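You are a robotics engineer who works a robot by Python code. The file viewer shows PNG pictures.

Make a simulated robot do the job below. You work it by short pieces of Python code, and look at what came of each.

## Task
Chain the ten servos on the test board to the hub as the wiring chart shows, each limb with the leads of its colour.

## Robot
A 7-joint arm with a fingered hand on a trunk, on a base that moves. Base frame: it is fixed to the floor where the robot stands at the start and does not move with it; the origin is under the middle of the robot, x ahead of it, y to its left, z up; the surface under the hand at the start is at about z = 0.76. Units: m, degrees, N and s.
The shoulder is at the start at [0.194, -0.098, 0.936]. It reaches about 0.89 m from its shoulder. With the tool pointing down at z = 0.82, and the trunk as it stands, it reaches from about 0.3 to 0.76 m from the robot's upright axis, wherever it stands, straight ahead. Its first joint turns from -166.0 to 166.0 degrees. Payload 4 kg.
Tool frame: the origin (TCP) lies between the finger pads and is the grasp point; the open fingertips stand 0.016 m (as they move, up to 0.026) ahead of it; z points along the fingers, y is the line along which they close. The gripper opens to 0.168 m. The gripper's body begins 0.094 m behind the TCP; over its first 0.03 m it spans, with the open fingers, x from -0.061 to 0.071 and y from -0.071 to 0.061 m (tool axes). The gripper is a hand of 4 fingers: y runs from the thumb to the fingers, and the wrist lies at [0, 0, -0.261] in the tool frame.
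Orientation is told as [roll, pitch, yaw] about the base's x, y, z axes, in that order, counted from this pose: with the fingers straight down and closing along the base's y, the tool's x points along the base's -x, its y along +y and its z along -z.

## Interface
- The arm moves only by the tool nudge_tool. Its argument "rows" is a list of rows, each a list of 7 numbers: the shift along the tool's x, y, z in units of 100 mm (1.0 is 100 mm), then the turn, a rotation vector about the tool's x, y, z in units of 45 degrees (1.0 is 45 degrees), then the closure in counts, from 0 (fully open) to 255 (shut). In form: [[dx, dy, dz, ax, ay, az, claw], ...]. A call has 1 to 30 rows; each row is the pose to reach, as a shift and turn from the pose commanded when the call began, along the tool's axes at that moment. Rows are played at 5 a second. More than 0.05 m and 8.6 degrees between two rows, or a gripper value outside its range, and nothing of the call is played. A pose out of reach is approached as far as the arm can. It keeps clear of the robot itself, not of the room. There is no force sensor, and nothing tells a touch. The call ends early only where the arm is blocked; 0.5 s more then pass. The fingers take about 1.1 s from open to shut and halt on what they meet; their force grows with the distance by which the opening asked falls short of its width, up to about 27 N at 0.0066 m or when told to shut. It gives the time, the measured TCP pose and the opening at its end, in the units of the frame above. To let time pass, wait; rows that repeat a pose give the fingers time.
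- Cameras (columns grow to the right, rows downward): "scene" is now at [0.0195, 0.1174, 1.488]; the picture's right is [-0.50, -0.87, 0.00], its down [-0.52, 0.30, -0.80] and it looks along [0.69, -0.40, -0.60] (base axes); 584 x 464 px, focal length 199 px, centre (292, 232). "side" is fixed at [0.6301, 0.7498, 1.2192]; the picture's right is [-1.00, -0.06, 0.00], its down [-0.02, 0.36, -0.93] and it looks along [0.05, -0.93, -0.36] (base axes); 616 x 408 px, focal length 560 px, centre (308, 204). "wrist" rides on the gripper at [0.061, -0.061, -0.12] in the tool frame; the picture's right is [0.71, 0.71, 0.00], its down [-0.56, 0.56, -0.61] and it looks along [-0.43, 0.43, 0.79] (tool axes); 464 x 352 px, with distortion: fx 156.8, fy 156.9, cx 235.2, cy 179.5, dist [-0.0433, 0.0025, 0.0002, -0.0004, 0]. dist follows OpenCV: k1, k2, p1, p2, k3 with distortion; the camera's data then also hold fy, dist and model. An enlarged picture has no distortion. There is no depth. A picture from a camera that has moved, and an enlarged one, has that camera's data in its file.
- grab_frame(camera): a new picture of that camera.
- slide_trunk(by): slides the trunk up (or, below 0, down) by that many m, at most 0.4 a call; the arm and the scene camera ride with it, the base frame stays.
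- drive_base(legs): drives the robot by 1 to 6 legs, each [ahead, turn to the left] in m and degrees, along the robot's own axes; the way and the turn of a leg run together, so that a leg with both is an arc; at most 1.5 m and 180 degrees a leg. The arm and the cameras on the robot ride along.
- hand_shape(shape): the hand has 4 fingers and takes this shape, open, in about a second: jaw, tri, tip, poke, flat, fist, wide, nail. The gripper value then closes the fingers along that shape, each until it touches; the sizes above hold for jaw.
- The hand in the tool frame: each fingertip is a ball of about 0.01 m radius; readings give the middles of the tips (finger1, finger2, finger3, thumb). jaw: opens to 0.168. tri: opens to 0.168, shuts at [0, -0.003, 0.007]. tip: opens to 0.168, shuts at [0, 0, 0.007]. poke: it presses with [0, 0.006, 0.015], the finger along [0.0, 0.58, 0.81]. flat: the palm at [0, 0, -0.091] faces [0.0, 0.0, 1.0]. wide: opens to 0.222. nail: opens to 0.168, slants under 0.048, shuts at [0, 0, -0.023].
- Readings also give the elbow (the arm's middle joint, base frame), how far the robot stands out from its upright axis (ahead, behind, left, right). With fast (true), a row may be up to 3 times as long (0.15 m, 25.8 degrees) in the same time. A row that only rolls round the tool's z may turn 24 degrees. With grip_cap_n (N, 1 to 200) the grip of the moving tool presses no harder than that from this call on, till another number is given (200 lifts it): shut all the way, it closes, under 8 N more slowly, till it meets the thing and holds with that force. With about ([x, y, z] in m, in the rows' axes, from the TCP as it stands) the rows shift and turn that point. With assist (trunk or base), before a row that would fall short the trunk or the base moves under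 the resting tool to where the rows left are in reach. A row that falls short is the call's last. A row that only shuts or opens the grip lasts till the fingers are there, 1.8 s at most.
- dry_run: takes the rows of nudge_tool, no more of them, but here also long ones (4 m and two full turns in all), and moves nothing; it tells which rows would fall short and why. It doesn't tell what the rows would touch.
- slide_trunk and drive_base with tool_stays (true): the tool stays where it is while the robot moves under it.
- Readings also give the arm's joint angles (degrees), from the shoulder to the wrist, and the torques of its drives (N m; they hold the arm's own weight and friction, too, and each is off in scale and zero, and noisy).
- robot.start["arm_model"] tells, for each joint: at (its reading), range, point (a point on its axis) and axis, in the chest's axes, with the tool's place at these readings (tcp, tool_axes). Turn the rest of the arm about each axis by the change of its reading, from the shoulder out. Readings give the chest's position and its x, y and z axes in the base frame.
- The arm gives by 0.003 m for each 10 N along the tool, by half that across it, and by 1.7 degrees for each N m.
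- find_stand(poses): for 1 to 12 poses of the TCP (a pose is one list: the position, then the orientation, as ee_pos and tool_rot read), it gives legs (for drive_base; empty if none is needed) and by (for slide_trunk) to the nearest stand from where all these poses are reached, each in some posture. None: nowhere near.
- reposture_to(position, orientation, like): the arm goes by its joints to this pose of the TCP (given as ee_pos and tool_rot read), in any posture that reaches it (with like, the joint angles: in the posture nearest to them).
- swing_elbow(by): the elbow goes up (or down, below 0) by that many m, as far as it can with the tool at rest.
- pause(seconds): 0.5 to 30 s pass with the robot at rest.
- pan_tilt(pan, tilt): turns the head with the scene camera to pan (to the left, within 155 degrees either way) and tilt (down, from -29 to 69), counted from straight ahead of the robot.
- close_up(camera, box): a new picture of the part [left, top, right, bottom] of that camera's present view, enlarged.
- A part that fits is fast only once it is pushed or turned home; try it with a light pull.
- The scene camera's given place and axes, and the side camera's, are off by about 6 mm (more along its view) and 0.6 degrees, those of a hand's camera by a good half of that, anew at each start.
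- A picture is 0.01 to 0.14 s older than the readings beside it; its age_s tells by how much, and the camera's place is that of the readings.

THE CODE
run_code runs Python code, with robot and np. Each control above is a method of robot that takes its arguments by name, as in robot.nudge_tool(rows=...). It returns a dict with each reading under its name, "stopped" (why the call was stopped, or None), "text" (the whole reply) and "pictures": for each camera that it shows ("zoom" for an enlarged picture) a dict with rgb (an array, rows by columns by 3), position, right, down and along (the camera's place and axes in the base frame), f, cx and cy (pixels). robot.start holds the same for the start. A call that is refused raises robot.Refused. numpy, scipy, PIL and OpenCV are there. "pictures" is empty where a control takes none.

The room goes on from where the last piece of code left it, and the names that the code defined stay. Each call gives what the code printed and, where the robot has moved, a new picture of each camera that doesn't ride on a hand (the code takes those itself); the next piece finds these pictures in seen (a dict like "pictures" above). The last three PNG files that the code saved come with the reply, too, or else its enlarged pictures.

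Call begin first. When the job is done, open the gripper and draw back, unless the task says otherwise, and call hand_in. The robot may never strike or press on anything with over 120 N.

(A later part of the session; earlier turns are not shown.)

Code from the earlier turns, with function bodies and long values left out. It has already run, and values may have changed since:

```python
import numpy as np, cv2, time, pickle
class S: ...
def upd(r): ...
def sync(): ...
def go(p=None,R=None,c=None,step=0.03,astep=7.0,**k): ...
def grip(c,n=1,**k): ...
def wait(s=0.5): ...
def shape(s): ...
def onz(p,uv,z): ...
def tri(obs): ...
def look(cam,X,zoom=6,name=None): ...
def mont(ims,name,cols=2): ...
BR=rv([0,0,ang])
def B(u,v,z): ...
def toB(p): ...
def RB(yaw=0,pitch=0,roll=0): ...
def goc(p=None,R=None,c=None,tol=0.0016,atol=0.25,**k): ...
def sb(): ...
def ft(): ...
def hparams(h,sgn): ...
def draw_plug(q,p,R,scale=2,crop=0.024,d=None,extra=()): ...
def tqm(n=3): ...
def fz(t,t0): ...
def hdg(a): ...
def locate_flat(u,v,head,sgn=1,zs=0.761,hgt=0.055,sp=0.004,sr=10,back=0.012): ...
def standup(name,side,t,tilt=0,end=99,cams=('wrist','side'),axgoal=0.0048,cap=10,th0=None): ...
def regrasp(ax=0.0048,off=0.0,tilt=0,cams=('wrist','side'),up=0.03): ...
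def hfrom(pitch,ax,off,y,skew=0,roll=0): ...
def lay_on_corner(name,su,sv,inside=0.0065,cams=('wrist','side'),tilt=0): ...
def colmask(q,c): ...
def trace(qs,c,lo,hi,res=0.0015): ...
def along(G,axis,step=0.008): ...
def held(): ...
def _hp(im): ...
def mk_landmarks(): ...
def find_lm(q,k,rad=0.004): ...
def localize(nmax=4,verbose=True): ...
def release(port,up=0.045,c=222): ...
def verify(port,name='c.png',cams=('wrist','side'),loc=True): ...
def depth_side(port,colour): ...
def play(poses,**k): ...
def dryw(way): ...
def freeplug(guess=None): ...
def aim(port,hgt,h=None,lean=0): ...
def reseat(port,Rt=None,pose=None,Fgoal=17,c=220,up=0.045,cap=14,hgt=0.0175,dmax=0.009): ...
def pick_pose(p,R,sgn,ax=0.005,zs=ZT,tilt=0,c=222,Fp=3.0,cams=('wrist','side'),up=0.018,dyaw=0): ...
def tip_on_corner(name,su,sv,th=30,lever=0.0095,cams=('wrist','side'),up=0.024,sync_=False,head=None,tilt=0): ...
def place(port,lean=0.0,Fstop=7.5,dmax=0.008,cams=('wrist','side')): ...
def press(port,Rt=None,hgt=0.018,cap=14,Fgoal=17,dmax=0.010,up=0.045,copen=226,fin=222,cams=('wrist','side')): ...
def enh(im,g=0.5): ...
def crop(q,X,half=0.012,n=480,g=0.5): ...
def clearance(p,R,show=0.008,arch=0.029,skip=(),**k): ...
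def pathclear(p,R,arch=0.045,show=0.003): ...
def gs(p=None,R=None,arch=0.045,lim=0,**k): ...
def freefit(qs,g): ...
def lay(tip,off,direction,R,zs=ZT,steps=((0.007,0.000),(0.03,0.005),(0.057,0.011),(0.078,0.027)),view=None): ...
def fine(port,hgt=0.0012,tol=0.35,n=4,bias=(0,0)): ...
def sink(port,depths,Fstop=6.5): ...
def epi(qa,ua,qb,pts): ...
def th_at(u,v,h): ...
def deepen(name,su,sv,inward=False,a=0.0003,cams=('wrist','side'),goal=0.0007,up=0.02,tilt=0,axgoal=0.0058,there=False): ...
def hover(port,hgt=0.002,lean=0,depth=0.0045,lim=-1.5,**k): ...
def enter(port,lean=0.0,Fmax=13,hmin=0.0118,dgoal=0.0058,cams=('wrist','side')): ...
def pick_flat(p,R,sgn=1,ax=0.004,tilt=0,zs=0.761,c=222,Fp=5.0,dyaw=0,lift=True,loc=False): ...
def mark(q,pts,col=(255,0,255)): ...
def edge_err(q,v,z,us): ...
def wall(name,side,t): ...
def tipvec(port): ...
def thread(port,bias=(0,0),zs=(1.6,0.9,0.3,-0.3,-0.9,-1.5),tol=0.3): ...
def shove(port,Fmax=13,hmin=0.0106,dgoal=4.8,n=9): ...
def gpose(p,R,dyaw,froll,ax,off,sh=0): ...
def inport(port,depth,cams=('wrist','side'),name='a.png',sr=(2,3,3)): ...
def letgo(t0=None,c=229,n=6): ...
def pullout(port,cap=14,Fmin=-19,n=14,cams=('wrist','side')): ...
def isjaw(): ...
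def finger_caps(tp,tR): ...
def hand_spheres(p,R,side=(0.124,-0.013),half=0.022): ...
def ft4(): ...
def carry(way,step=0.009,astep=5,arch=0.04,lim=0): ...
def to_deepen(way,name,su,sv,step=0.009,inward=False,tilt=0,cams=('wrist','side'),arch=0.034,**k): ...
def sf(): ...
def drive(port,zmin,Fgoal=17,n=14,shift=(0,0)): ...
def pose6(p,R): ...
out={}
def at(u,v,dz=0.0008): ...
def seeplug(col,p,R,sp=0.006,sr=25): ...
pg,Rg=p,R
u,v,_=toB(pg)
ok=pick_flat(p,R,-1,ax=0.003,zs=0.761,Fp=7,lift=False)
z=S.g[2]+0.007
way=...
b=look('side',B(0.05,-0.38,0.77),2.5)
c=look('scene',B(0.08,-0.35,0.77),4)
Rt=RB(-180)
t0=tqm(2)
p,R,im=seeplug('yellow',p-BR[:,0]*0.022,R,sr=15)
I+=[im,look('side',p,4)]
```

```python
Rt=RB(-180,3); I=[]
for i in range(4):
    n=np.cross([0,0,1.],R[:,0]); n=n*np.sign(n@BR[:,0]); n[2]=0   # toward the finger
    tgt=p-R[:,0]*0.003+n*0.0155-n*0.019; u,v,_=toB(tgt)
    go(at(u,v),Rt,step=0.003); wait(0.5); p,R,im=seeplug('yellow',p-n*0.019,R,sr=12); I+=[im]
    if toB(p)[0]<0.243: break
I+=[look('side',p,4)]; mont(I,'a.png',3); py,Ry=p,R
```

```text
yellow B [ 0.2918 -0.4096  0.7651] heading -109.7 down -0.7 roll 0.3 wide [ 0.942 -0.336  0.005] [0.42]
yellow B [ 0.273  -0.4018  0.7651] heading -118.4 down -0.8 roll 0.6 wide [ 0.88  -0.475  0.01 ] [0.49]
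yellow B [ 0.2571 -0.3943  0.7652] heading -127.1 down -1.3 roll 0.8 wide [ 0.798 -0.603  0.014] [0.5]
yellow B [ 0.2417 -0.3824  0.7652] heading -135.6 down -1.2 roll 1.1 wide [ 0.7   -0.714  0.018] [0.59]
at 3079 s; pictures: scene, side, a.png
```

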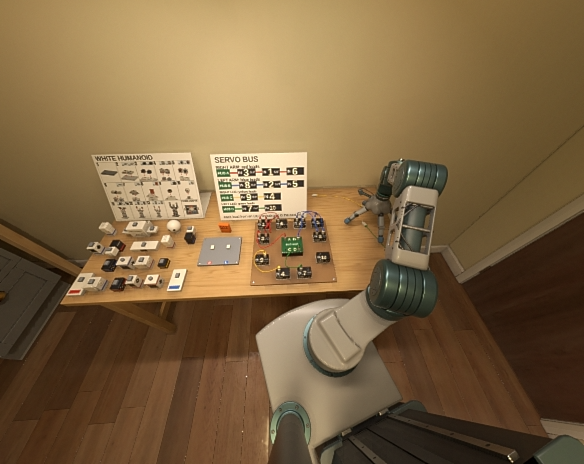

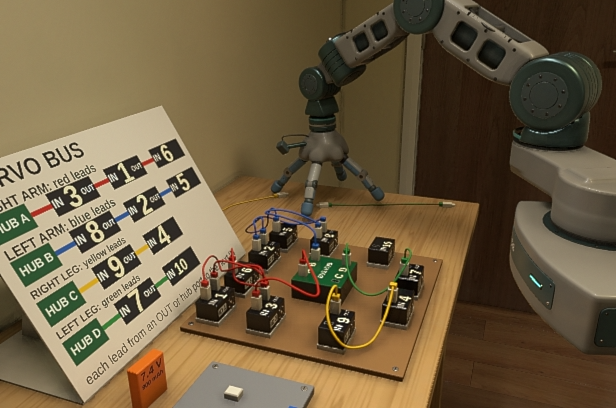

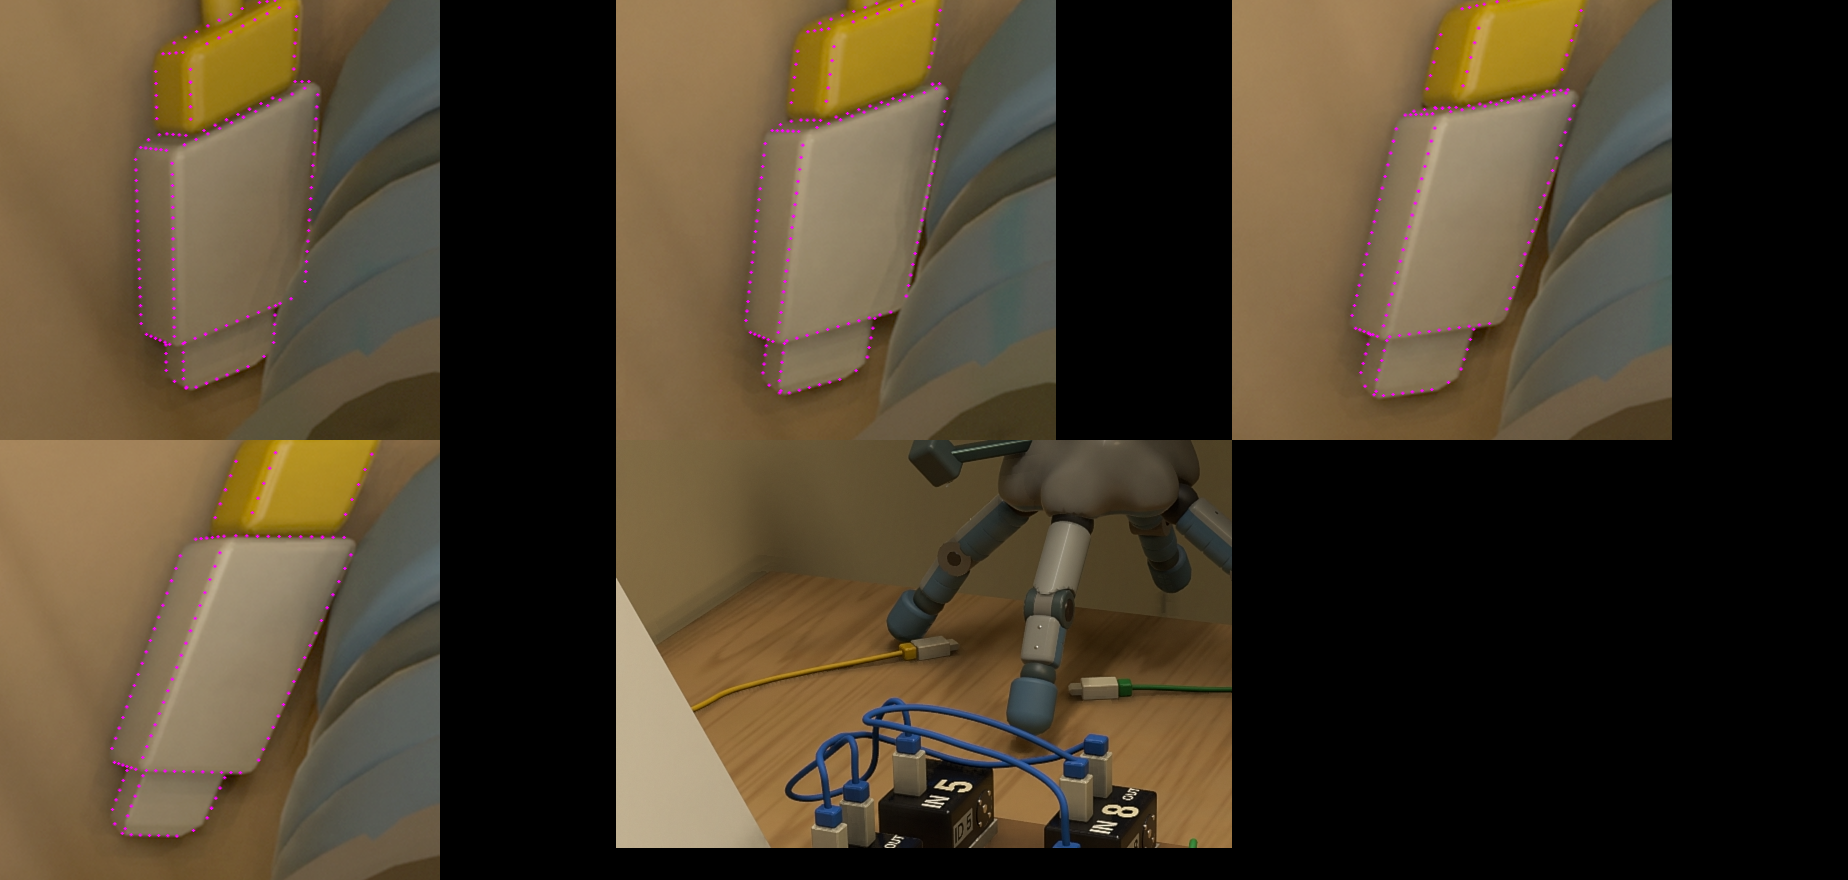

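```python
go(S.cp+BR@[0.005,-0.005,0],step=0.003); go(S.cp+[0,0,0.10],step=0.012); shape('tip'); grip(212); wait(0.5)
S.colour='yellow'; S.blue=False
go(B(0.21,-0.38,0.86),RB(-136),step=0.012,astep=6)
u,v,_=toB(py); z=0.784
way=[(B(u,v,z),RB(-136)),(B(0.19,-0.335,z),RB(-142)),(B(0.12,-0.30,z),RB(-153)),(B(0.0,-0.305,z),RB(-163)),(B(-0.15,-0.325,z),RB(-170))]
print(dryw(way))
p,R=locate_flat(u,v,-136,-1,0.761,0.05,sp=0.004); sb()
```

```text
every row is in reach

found B [ 0.2406 -0.3817  0.765 ] heading -135.0 down -0.1 roll 0.0 wide [ 0.707 -0.707  0.001] [0.43] [(0.0, 0.0, -0.0), (0.0, 0.0, -0.0)]
t 3089.8 B [ 0.2414 -0.3942  0.8104] cmdB [ 0.2415 -0.3943  0.811 ] rotB [   0.     0.  -135.8] w 0.0271 q [61.8, -24.1, 68.3, 39.6, -0.1, 72.0, 25.5]
at 3090 s; pictures: scene, side, a.png
```

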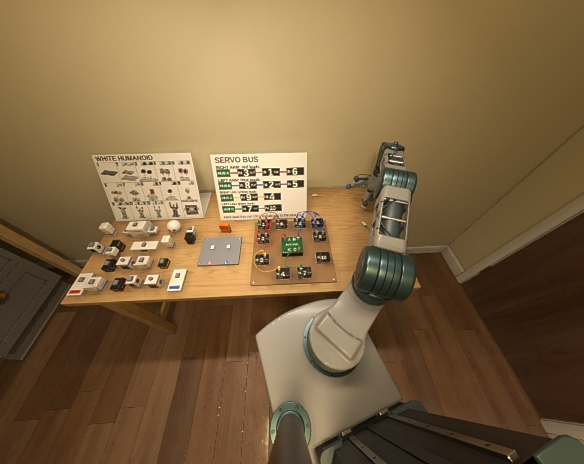

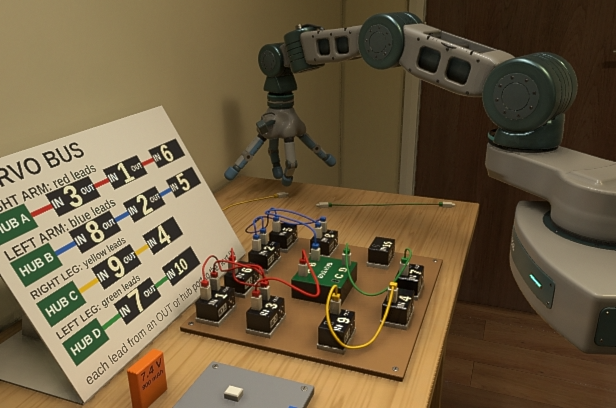

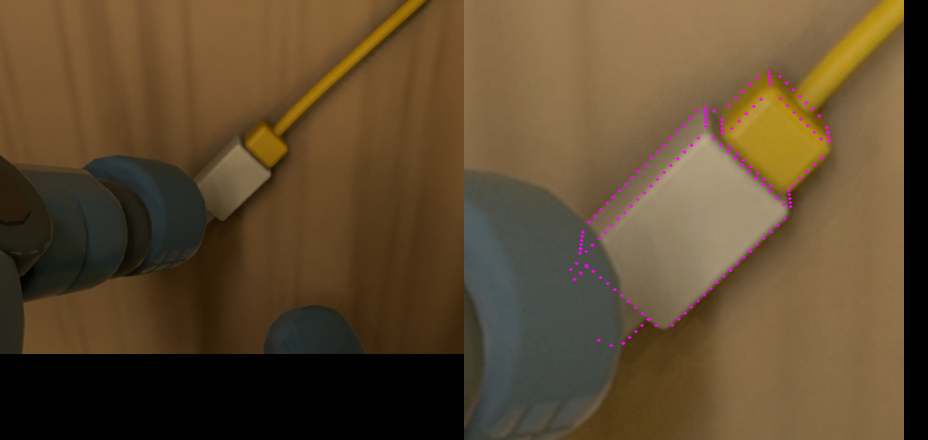

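```python
ok=pick_flat(p,R,-1,ax=0.003,zs=0.761,Fp=7,lift=False); print(ok)
z=S.g[2]+0.008
way=[(B(0.24,-0.379,z),RB(-135)),(B(0.19,-0.335,z),RB(-142)),(B(0.12,-0.30,z),RB(-153)),(B(0.0,-0.305,z),RB(-163)),(B(-0.14,-0.325,z),RB(-170))]
carry(way,step=0.012,lim=-1); print(ft())
go(S.cp-[0,0,0.0045],step=0.002); grip(212); wait(0.5); go(S.cp+[0,0,0.10],step=0.01); go(B(-0.02,-0.33,0.90),RB(-90),step=0.015)
r=upd(robot.drive_base(legs=[[-0.076,0]])); print(r['stopped'],r['robot x, y, heading'],toB(np.r_[r['robot x, y, heading'][:2],0])); wait(0.5); sync(); S.corr=None
b=look('side',B(0.0,-0.33,0.77),2.5); c=look('scene',B(0.02,-0.3,0.77),4); mont([b,c],'b.png'); sb()
```

```text
{}
seen B [ 0.241  -0.3821  0.765 ] heading -134.6 down -0.2 roll 0.0 wide [ 0.712 -0.703  0.   ] [0.49] [(0.0, 0.0, -0.0)]
down -0.0034 4.7 w=27.1 f2=[-0.6 19.5  4.9] th=[  0.4 -19.8   5. ] side=[111.1  -3.1] z=0.7759 tq=[-23.49, -4.67]
w=27.1 f2=[-0.6 19.5  4.9] th=[  0.4 -19.8   5. ] side=[111.1  -3.1] z=0.7758 tq=[-23.88, -4.6]
w=8.0 f2=[ 0.2 14.9  7.3] th=[  0.6 -12.7   7.9] side=[122.9 -11.8] z=0.7778 tq=[-26.27, -5.21]
{'pitch': -1.6, 'ax': 0.0027, 'off': 0.0058, 'y': 0.0005} skew -0.9 roll 0.2 [0.5] [(0.0, 0.0, -0.0)]
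True
w=7.9 f2=[-0.7 10.6  4.8] th=[-0.3 -9.   4.9] side=[111.4  -2.5] z=0.7822 tq=[-12.72, -2.77]
None [0.1209, -0.0013, -0.1] [-0.5139 -0.1312  0.    ]
t 3118.4 B [-0.0947 -0.3556  0.8983] cmdB [-0.0947 -0.3556  0.8983] rotB [ -0.1   0.  -89.9] w 0.0294 q [101.7, -72.1, 15.2, 111.3, 0.1, 53.6, -12.5]
at 3118 s; pictures: scene, side, a.png, b.png
```

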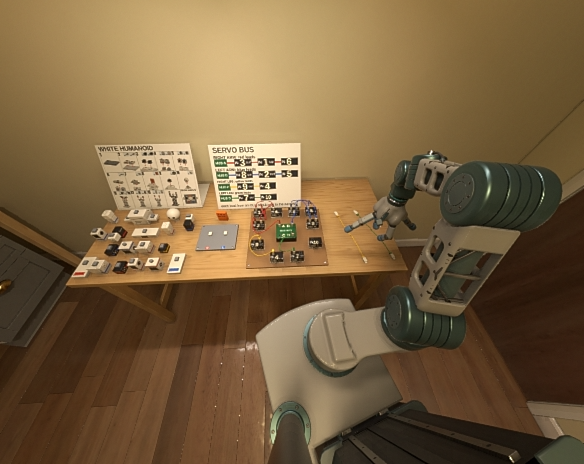

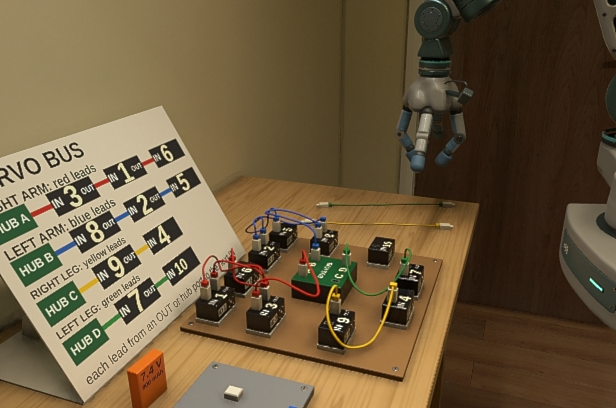

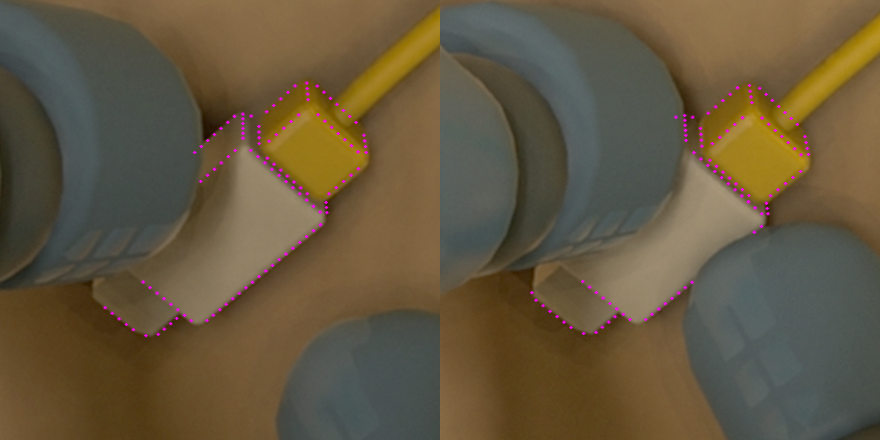

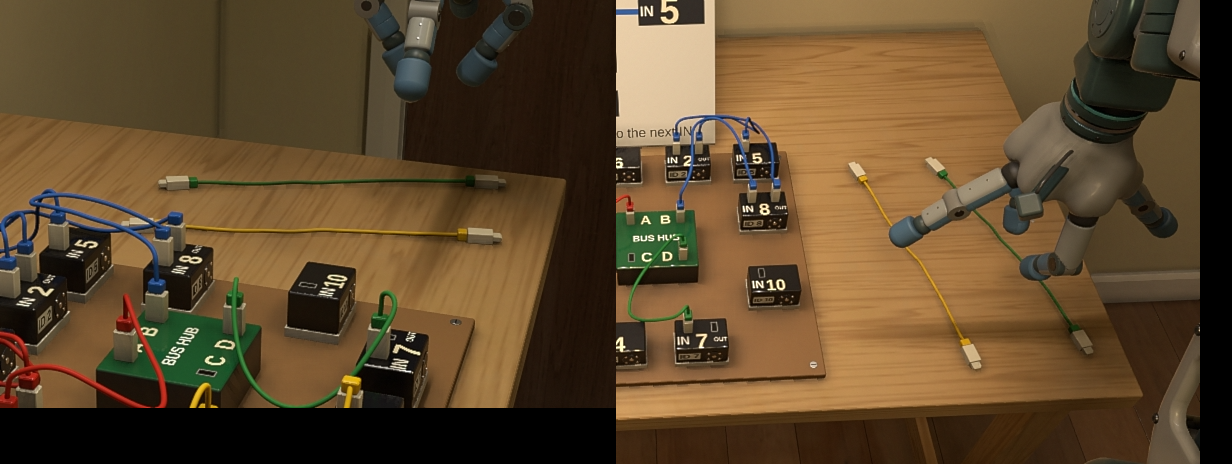

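```python
S.colour='yellow'
u,v,_=toB(onz(b,(479,235),0.767)); print(u,v)
go(B(-0.11,-0.32,0.87),RB(10),step=0.015,astep=7)
p,R=locate_flat(u,v,190,1,0.761,0.055,sp=0.005)
ok=pick_flat(p,R,1,ax=0.0035,zs=0.761,Fp=7,lift=False); print(ok)
z=S.g[2]+0.007
carry([(np.r_[S.cp[:2],z],S.cR),(B(-0.147,-0.27,z),RB(1)),(B(-0.144,-0.215,z),RB(-11))],step=0.009,lim=-1); print(ft())
go(S.cp-[0,0,0.0035],step=0.002); grip(212); wait(0.5); go(S.cp+[0,0,0.03],step=0.006)
p,R=locate_flat(-0.147,-0.214,169,1,0.761,0.055,sp=0.005); sb()
```

```text
-0.1418599803636446 -0.3226104275718355
found B [-0.1414 -0.3268  0.765 ] heading -170.4 down 0.0 roll 0.0 wide [ 0.167 -0.986  0.001] [0.44] [(0.0, 0.0, -0.0), (0.0, 0.1, -0.0)]
{}
seen B [-0.1428 -0.3257  0.765 ] heading -169.8 down 0.1 roll 0.1 wide [ 0.177 -0.984  0.002] [0.47] [(0.0, 0.0, -0.0)]
down -0.0026 8.0 w=22.4 f2=[-0.8 18.7  6.1] th=[ -0.2 -19.7   6.2] side=[124.5 -13.3] z=0.7773 tq=[-13.48, -2.8]
w=10.2 f2=[ 0.7 14.4  5.8] th=[  0.2 -12.4   5.9] side=[118.6  -8.7] z=0.7787 tq=[-12.21, -2.56]
w=10.0 f2=[ 0.7 14.4  5.8] th=[  0.2 -12.4   5.9] side=[112.3  -3. ] z=0.7791 tq=[-15.72, -3.41]
{'pitch': 0.8, 'ax': 0.0045, 'off': 0.0055, 'y': 0.0007} skew 0.0 roll 2.7 [0.46] [(0.0, 0.1, -0.0)]
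True
w=10.0 f2=[ 0.7 14.4  5.8] th=[  0.2 -12.4   5.9] side=[112.3  -3. ] z=0.7806 tq=[-14.3, -2.95]
found B [-0.1456 -0.2149  0.765 ] heading 168.6 down 0.0 roll 0.1 wide [-0.197 -0.98   0.002] [0.42] [(0.0, 0.0, -0.0), (0.0, 0.0, -0.0)]
t 3145.7 B [-0.1376 -0.2088  0.8162] cmdB [-0.1372 -0.2074  0.816 ] rotB [  0.1   0.1 -11.1] w 0.0295 q [94.7, -90.5, 15.2, 131.4, -0.1, 33.4, -65.9]
at 3146 s; pictures: scene, side, a.png
```

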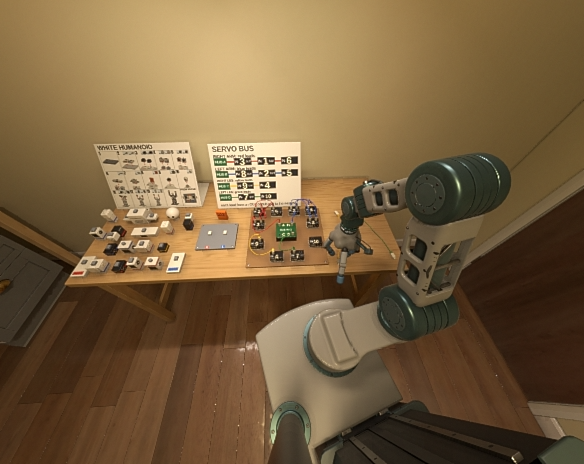

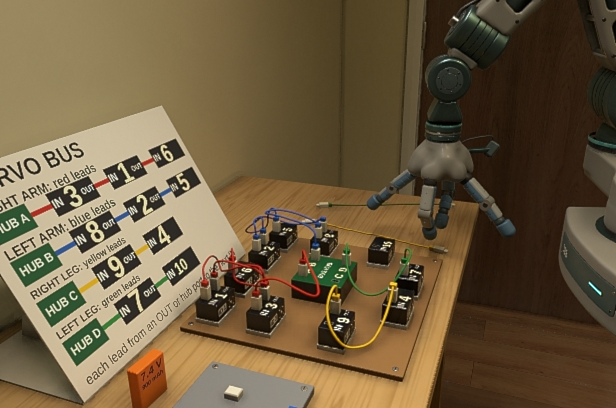

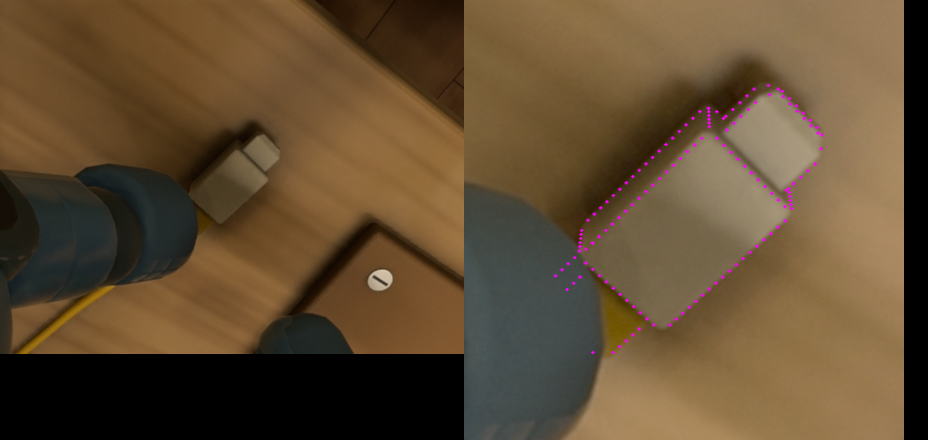

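```python
ok=pick_flat(p,R,1,ax=0.004,zs=0.761,Fp=7); print(ok)
if ok: to_deepen([(B(-0.125,-0.2,0.842),RB(-15)),(B(-0.10,-0.14,0.85),RB(-32)),(B(-0.0786,-0.0983,0.846),RB(-45))],'10',-1,1,goal=0.0005,step=0.011); sb()
```

```text
{}
goc off [-0.1696 -1.642  -0.3   ] [-0.2113  0.231  -0.1663]
seen B [-0.1462 -0.2139  0.765 ] heading 168.6 down 0.0 roll 0.3 wide [-0.197 -0.98   0.006] [0.41] [(0.0, 0.0, -0.0)]
down -0.0026 8.6 w=21.0 f2=[ 0.6 20.2  6.4] th=[  0.3 -19.9   7.2] side=[123.4 -13. ] z=0.7766 tq=[-10.33, -2.5]
w=12.1 f2=[ 0.2 14.6  6.2] th=[  0.1 -13.4   5.7] side=[117.   -8.8] z=0.7782 tq=[-11.13, -1.93]
w=12.0 f2=[ 0.2 14.6  6.2] th=[  0.1 -13.4   5.7] side=[111.1  -3. ] z=0.7919 tq=[-12.98, -3.3]
{'pitch': -0.3, 'ax': 0.0047, 'off': 0.0056, 'y': 0.0007} skew 2.7 roll 0.5 [0.42] [(0.0, 0.2, -0.7)]
True
loc 9 d [-0.4 -0.5  0.4] sig [0.13 0.24 0.26] res 9.4 tcp-cmd [-0.52  1.25 -0.34]
{'pitch': 0.3, 'ax': 0.0047, 'off': 0.0061, 'y': 0.0009} skew 2.3 roll 0.0 [0.47, 0.35] [(0.0, 0.0, -0.0)]
{'pinch+1/s10': 0.8, 'pinch-1/s10': 0.8}
{'pitch': 2.0, 'ax': 0.0055, 'off': -0.0004, 'y': 0.0003} skew 1.0 roll 2.1 [0.48, 0.39] [(0.0, 0.1, -0.5)]
{'pitch': 0.5, 'ax': 0.0056, 'off': -0.0002, 'y': 0.0004} skew 0.5 roll 2.1 [0.45, 0.38] [(0.0, 0.0, -0.0)]
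w=10.9 f2=[ 0.8 14.9  6.2] th=[  0.1 -13.4   5.7] side=[111.1  -3. ] z=0.8379 tq=[-14.82, -4.05]
t 3169.4 B [-0.0788 -0.0991  0.8379] cmdB [-0.0788 -0.0991  0.8379] rotB [ -0.1  -0.2 -45. ] w 0.0109 q [76.0, -86.9, 18.0, 120.9, 0.2, 41.2, -17.1]
at 3169 s; pictures: scene, side, a.png
```

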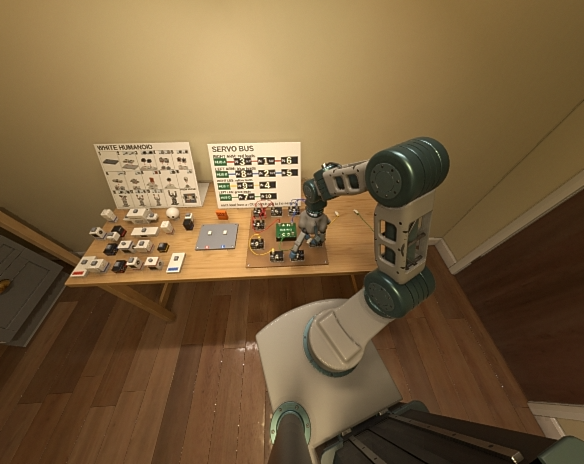

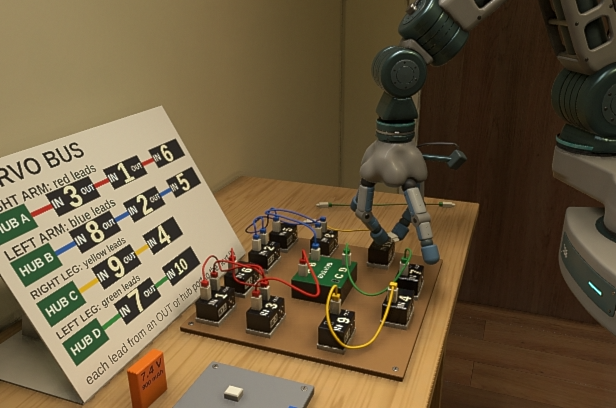

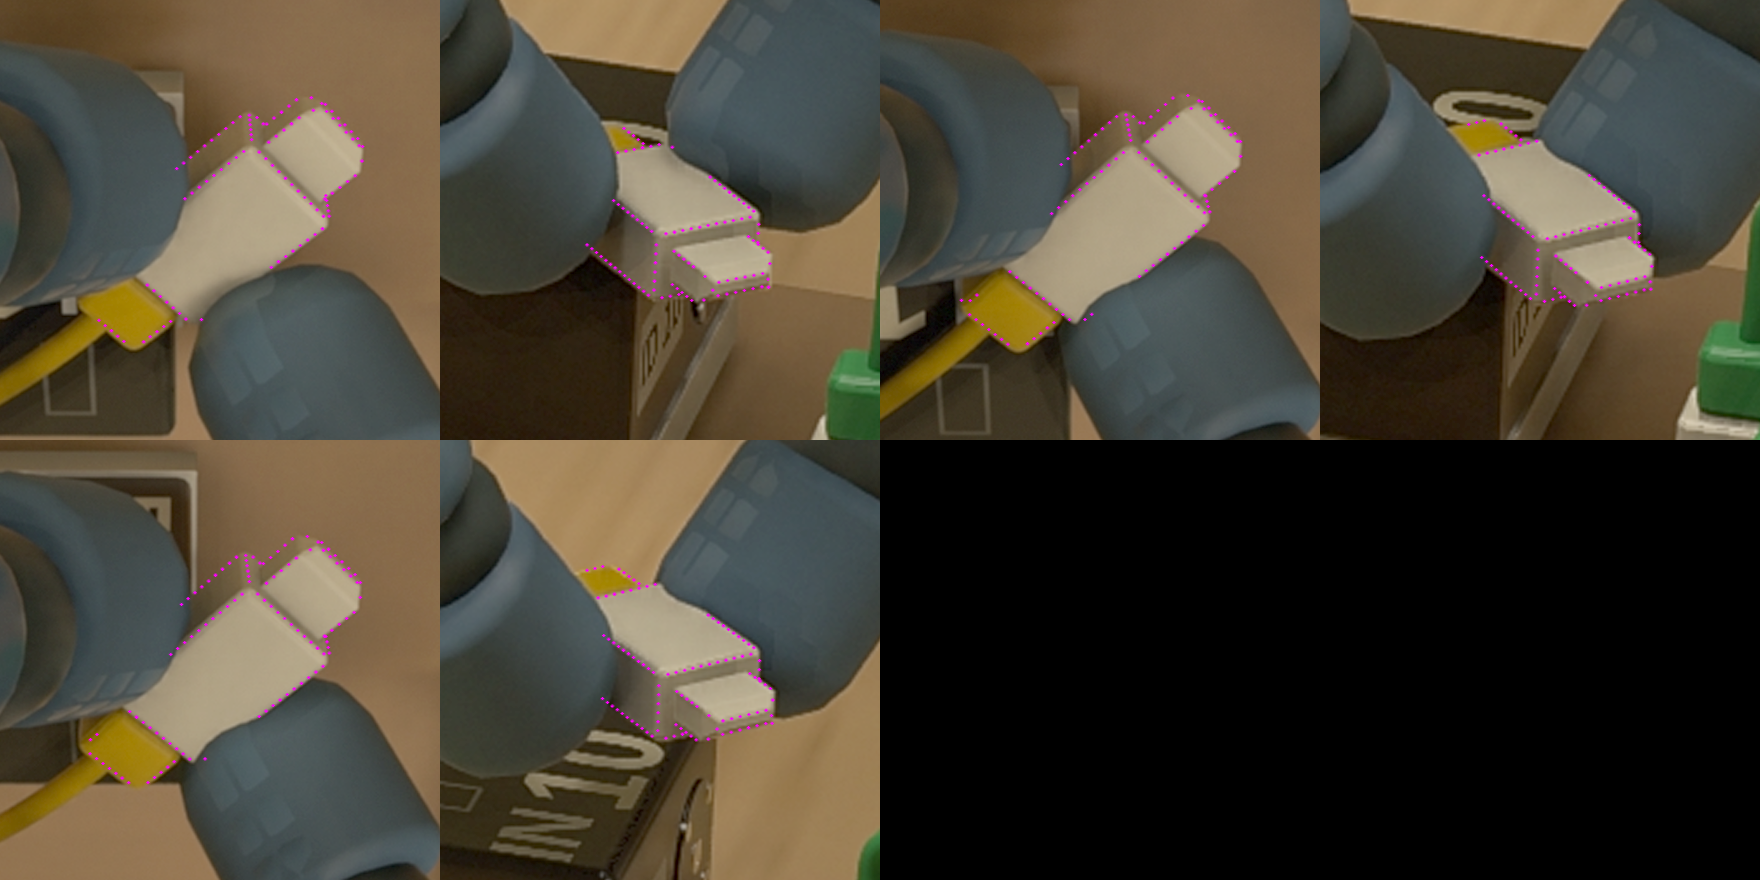

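```python
import inspect
import glob,re,os
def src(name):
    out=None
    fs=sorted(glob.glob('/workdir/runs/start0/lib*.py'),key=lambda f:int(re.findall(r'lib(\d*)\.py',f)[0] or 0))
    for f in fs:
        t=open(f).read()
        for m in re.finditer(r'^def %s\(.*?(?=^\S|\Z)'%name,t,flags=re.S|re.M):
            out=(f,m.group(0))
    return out
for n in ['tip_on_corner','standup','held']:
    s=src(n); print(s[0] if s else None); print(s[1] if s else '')
```

```text
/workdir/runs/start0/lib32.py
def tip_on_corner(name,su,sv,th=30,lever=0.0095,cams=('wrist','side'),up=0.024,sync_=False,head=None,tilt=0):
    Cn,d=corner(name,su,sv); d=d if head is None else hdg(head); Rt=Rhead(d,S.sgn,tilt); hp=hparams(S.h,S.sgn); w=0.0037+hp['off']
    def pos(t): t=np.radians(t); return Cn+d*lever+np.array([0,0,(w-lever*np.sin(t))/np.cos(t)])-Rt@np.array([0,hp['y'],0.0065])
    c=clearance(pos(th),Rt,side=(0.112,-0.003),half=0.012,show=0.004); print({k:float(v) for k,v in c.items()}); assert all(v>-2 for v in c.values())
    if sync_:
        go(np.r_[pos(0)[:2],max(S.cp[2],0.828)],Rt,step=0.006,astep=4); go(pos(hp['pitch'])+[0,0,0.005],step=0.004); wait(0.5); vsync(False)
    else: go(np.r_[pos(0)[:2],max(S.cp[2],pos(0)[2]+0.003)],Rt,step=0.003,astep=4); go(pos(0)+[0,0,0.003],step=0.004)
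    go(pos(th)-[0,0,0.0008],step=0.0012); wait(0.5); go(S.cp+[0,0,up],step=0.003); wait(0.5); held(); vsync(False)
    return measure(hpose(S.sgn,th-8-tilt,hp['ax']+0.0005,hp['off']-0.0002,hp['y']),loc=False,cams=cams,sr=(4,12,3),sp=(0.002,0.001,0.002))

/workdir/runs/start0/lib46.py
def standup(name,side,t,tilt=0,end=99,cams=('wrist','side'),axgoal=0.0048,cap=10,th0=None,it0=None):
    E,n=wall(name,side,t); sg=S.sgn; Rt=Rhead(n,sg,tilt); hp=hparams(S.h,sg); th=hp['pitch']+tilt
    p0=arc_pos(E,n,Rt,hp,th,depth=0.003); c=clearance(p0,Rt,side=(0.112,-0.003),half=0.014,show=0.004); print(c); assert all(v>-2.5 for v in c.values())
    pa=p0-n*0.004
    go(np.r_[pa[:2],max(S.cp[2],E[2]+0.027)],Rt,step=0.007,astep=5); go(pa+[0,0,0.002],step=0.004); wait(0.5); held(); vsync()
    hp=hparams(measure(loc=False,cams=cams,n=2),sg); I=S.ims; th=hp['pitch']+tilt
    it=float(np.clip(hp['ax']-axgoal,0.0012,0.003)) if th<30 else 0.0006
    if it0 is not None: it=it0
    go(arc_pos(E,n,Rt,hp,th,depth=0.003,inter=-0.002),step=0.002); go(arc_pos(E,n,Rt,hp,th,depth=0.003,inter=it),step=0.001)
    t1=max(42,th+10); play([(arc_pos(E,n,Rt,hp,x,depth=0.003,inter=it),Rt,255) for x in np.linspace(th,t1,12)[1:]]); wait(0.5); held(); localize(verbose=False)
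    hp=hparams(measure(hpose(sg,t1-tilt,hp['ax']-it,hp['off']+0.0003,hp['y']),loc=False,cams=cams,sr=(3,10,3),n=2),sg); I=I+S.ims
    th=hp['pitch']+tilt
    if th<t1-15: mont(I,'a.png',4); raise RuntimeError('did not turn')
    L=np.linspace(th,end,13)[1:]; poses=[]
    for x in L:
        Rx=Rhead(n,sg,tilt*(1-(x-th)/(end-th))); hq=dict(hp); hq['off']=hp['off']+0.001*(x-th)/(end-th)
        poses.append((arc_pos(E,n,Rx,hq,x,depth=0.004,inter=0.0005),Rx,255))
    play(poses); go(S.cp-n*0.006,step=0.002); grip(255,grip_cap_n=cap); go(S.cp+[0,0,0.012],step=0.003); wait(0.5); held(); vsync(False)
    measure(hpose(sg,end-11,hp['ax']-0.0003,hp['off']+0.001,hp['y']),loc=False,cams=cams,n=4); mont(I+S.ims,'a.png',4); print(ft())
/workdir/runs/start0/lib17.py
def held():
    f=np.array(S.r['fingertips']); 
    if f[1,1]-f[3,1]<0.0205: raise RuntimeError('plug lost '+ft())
at 3169 s; pictures: none, as the robot has not moved
```

```python
print(hparams(S.h,S.sgn), ft())
h=tip_on_corner('10',-1,1,th=36); print(hparams(S.h,S.sgn)); mont(S.ims,'a.png',4)
```

```text
{'pitch': 0.5, 'ax': 0.0056, 'off': -0.0002, 'y': 0.0004} w=10.9 f2=[ 0.8 14.9  6.2] th=[  0.1 -13.4   5.7] side=[111.1  -3. ] z=0.8379 tq=[-14.82, -4.05]
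{}
{'pitch': 26.6, 'ax': 0.0054, 'off': -0.0013, 'y': 0.0004} skew -0.7 roll 1.5 [0.5, 0.49] [(0.0, 0.1, -0.0), (0.0, 0.0, -0.0)]
{'pitch': 26.6, 'ax': 0.0054, 'off': -0.0013, 'y': 0.0004}
at 3177 s; pictures: scene, side, a.png
```

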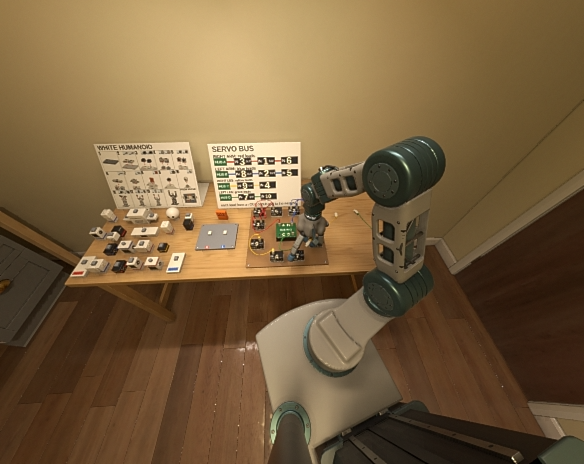

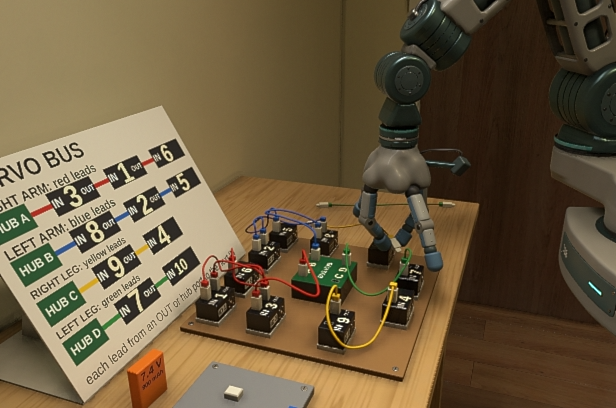

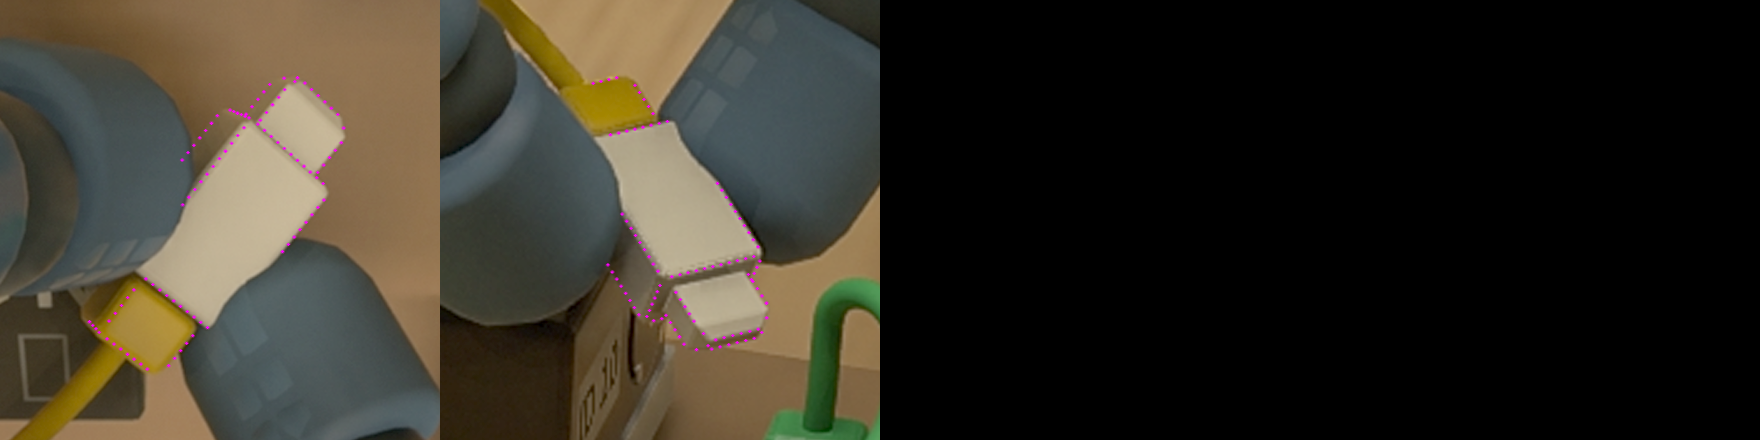

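```python
gs(B(-0.085,-0.105,0.842),step=0.006); gs(B(-0.075,-0.185,0.842),step=0.006); gs(B(-0.062,-0.185,0.842),RB(-90),step=0.006,astep=4); held()
standup('10','R',-0.062,0,end=98); print(hparams(S.h,S.sgn))
```

```text
{}
loc 4 d [-1.7  0.8  0.7] sig [0.17 0.25 0.25] res 14.3 tcp-cmd [-0.58 -0.21 -0.05]
{'pitch': 25.5, 'ax': 0.0053, 'off': -0.0003, 'y': 0.0007} skew -1.2 roll -0.3 [0.46, 0.43] [(0.0, 0.2, -0.0)]
{'pitch': 44.5, 'ax': 0.0047, 'off': -0.0, 'y': 0.0004} skew -1.3 roll -0.6 [0.42, 0.39] [(0.0, 0.0, -0.0)]
{'pitch': 91.1, 'ax': 0.0029, 'off': 0.0009, 'y': -0.0003} skew -0.3 roll -0.7 [0.46, 0.4] [(0.1, 0.2, -0.0), (0.0, 0.1, -0.0), (0.1, 0.2, -0.1)]
w=10.3 f2=[-0.6 11.6  4.9] th=[  0.3 -11.2   4.4] side=[97.2  4.5] z=0.8380 tq=[-14.89, -4.28]
{'pitch': 91.1, 'ax': 0.0029, 'off': 0.0009, 'y': -0.0003}
at 3198 s; pictures: scene, side, a.png
```

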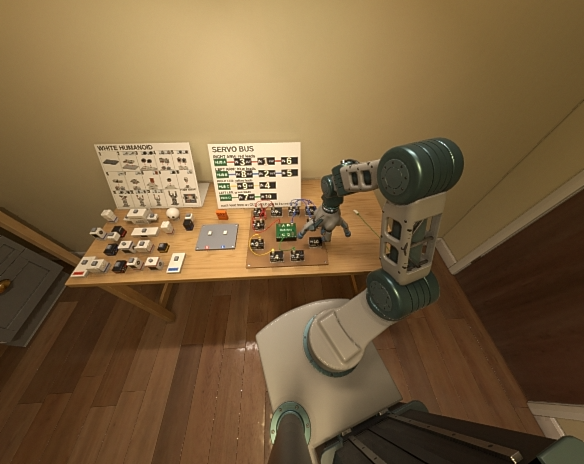

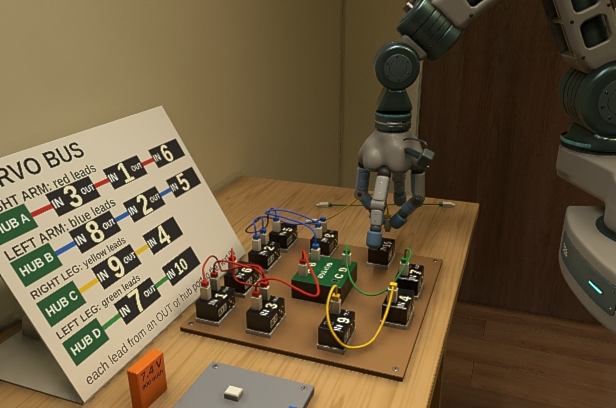

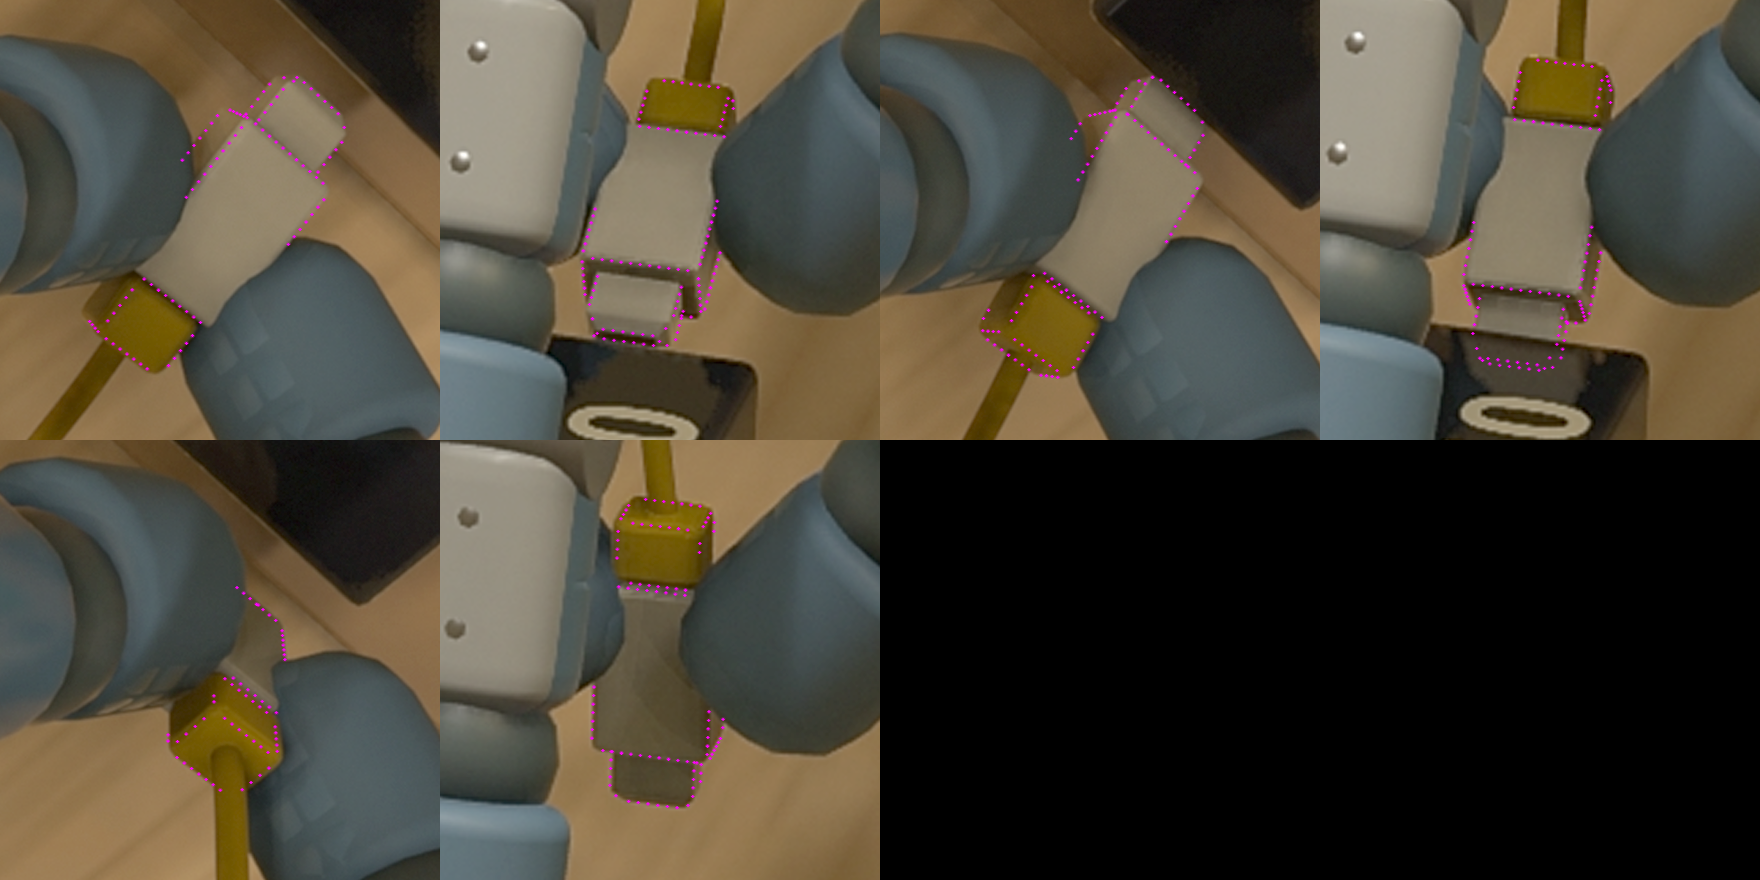

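```python
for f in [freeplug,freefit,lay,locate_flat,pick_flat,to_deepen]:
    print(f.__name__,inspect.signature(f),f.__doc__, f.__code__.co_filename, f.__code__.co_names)
print(sorted(os.listdir('/workdir/runs/start0'))[:120])
import subprocess
print(subprocess.run("grep -l 'def lay' -r /workdir 2>/dev/null | head",shell=True,capture_output=True,text=True).stdout)
```

```text
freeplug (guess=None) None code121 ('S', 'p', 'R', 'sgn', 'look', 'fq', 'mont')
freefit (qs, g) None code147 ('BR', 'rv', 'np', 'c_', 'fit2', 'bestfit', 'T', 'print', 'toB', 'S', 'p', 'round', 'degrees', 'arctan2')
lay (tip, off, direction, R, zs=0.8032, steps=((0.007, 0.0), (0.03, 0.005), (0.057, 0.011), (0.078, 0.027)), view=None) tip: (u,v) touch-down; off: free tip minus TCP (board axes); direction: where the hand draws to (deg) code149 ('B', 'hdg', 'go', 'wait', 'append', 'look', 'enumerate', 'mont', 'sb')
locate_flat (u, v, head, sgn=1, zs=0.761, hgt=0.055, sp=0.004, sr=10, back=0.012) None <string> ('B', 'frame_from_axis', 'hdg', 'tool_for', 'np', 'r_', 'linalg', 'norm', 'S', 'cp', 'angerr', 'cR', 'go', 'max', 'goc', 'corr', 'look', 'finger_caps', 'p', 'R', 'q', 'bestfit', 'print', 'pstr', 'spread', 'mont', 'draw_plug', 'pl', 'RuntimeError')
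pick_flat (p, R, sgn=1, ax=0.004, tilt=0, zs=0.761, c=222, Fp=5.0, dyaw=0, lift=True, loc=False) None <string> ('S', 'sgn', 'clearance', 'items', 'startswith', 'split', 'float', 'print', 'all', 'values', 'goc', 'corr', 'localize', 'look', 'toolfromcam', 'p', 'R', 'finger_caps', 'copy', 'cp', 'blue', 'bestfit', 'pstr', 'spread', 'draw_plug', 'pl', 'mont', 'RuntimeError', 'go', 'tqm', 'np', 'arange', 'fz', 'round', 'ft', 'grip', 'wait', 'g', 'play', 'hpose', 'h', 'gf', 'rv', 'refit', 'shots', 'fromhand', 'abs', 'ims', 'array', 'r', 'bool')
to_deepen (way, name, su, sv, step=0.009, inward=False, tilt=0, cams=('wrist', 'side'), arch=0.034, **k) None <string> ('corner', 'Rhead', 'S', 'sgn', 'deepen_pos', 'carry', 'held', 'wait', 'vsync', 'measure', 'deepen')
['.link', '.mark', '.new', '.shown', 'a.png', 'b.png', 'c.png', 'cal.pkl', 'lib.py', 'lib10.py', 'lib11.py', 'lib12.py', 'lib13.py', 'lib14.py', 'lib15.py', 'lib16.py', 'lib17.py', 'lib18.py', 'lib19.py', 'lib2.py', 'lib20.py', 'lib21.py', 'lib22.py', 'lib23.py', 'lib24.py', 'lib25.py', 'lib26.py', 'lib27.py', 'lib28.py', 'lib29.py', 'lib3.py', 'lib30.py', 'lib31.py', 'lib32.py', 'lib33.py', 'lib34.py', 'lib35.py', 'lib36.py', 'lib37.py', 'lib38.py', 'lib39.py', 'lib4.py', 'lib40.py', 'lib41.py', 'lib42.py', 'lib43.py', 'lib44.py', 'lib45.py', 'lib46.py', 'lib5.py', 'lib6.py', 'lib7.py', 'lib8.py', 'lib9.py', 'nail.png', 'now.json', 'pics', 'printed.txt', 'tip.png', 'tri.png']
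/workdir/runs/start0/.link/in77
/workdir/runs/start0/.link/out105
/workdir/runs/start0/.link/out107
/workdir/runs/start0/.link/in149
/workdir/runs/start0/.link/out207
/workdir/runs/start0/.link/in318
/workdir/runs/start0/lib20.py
at 3198 s; pictures: none, as the robot has not moved
```

```python
go(B(-0.05,-0.20,0.88),step=0.008); go(B(0.02,-0.25,0.97),step=0.012); go(B(0.03,-0.25,1.06),step=0.012); go(B(-0.13,-0.16,1.07),step=0.012); wait(1.5); held()
freeplug(S.p+BR@[0.015,-0.035,-0.205]); print(sb() if callable(sb) else '')
```

```text
t 3209.7 B [-0.1308 -0.16    1.0701] cmdB [-0.13 -0.16  1.07] rotB [  0.1  -0.1 -89.9] w 0.0098 q [72.5, -77.1, -16.6, 110.6, 2.4, 85.9, 19.4]
None
at 3210 s; pictures: scene, side, a.png
```

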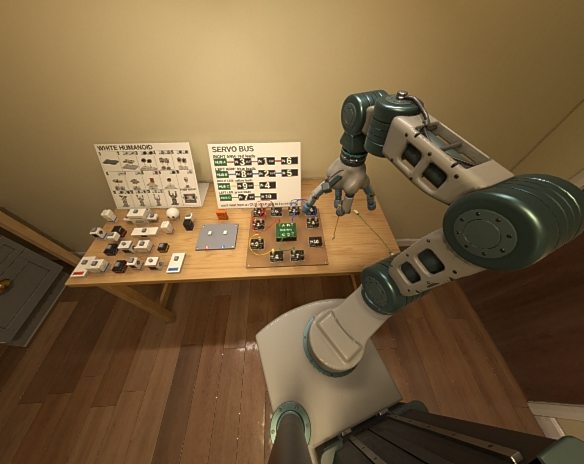

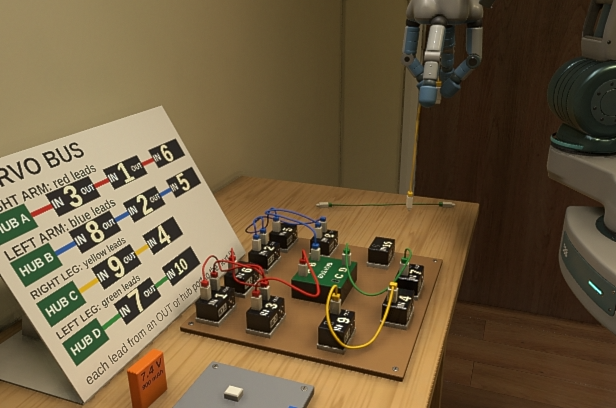

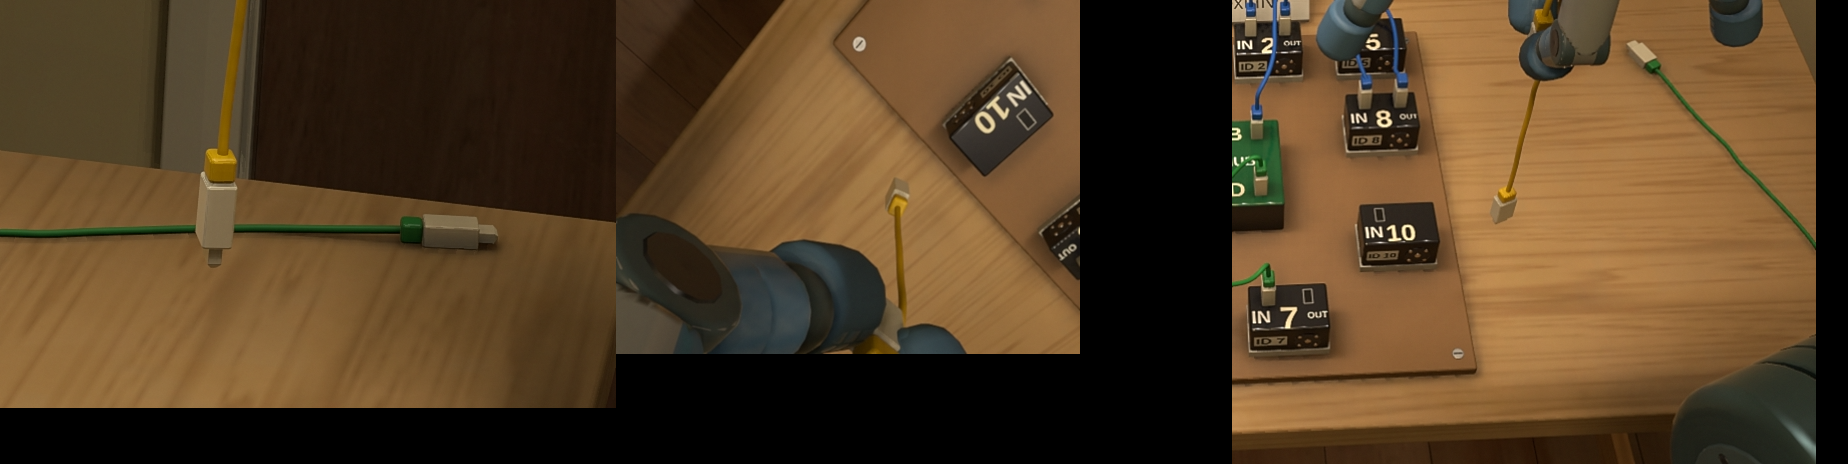

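```python
qs=S.fq
g,res=tri([(qs[0],(217,210)),(qs[1],(899-616,190)),(qs[2],(1503-1232,210))]); print(toB(g),res)
r=freefit(qs,g); print(r if not isinstance(r,tuple) else [np.round(x,4) for x in r[:2]])
```

```text
[-0.0933 -0.1826  0.8632] [0.0026312605239173646, 0.0015279571442485646, 0.0025056671819696026]
free tip [-0.0893 -0.1852  0.846 ] from tcp [ 0.0415 -0.0252 -0.2241] wide axis 114 [0.31, 0.27, 0.3]
[array([ 0.5087, -0.1797,  0.863 ]), array([[ 0.0596, -0.1158,  0.9915],
       [-0.0279,  0.9927,  0.1176],
       [-0.9978, -0.0347,  0.0559]])]
at 3210 s; pictures: none, as the robot has not moved
```

```python
mont([draw_plug(q,r[0],r[1]) for q in qs],'a.png')
```

```text
at 3210 s; pictures: a.png
```

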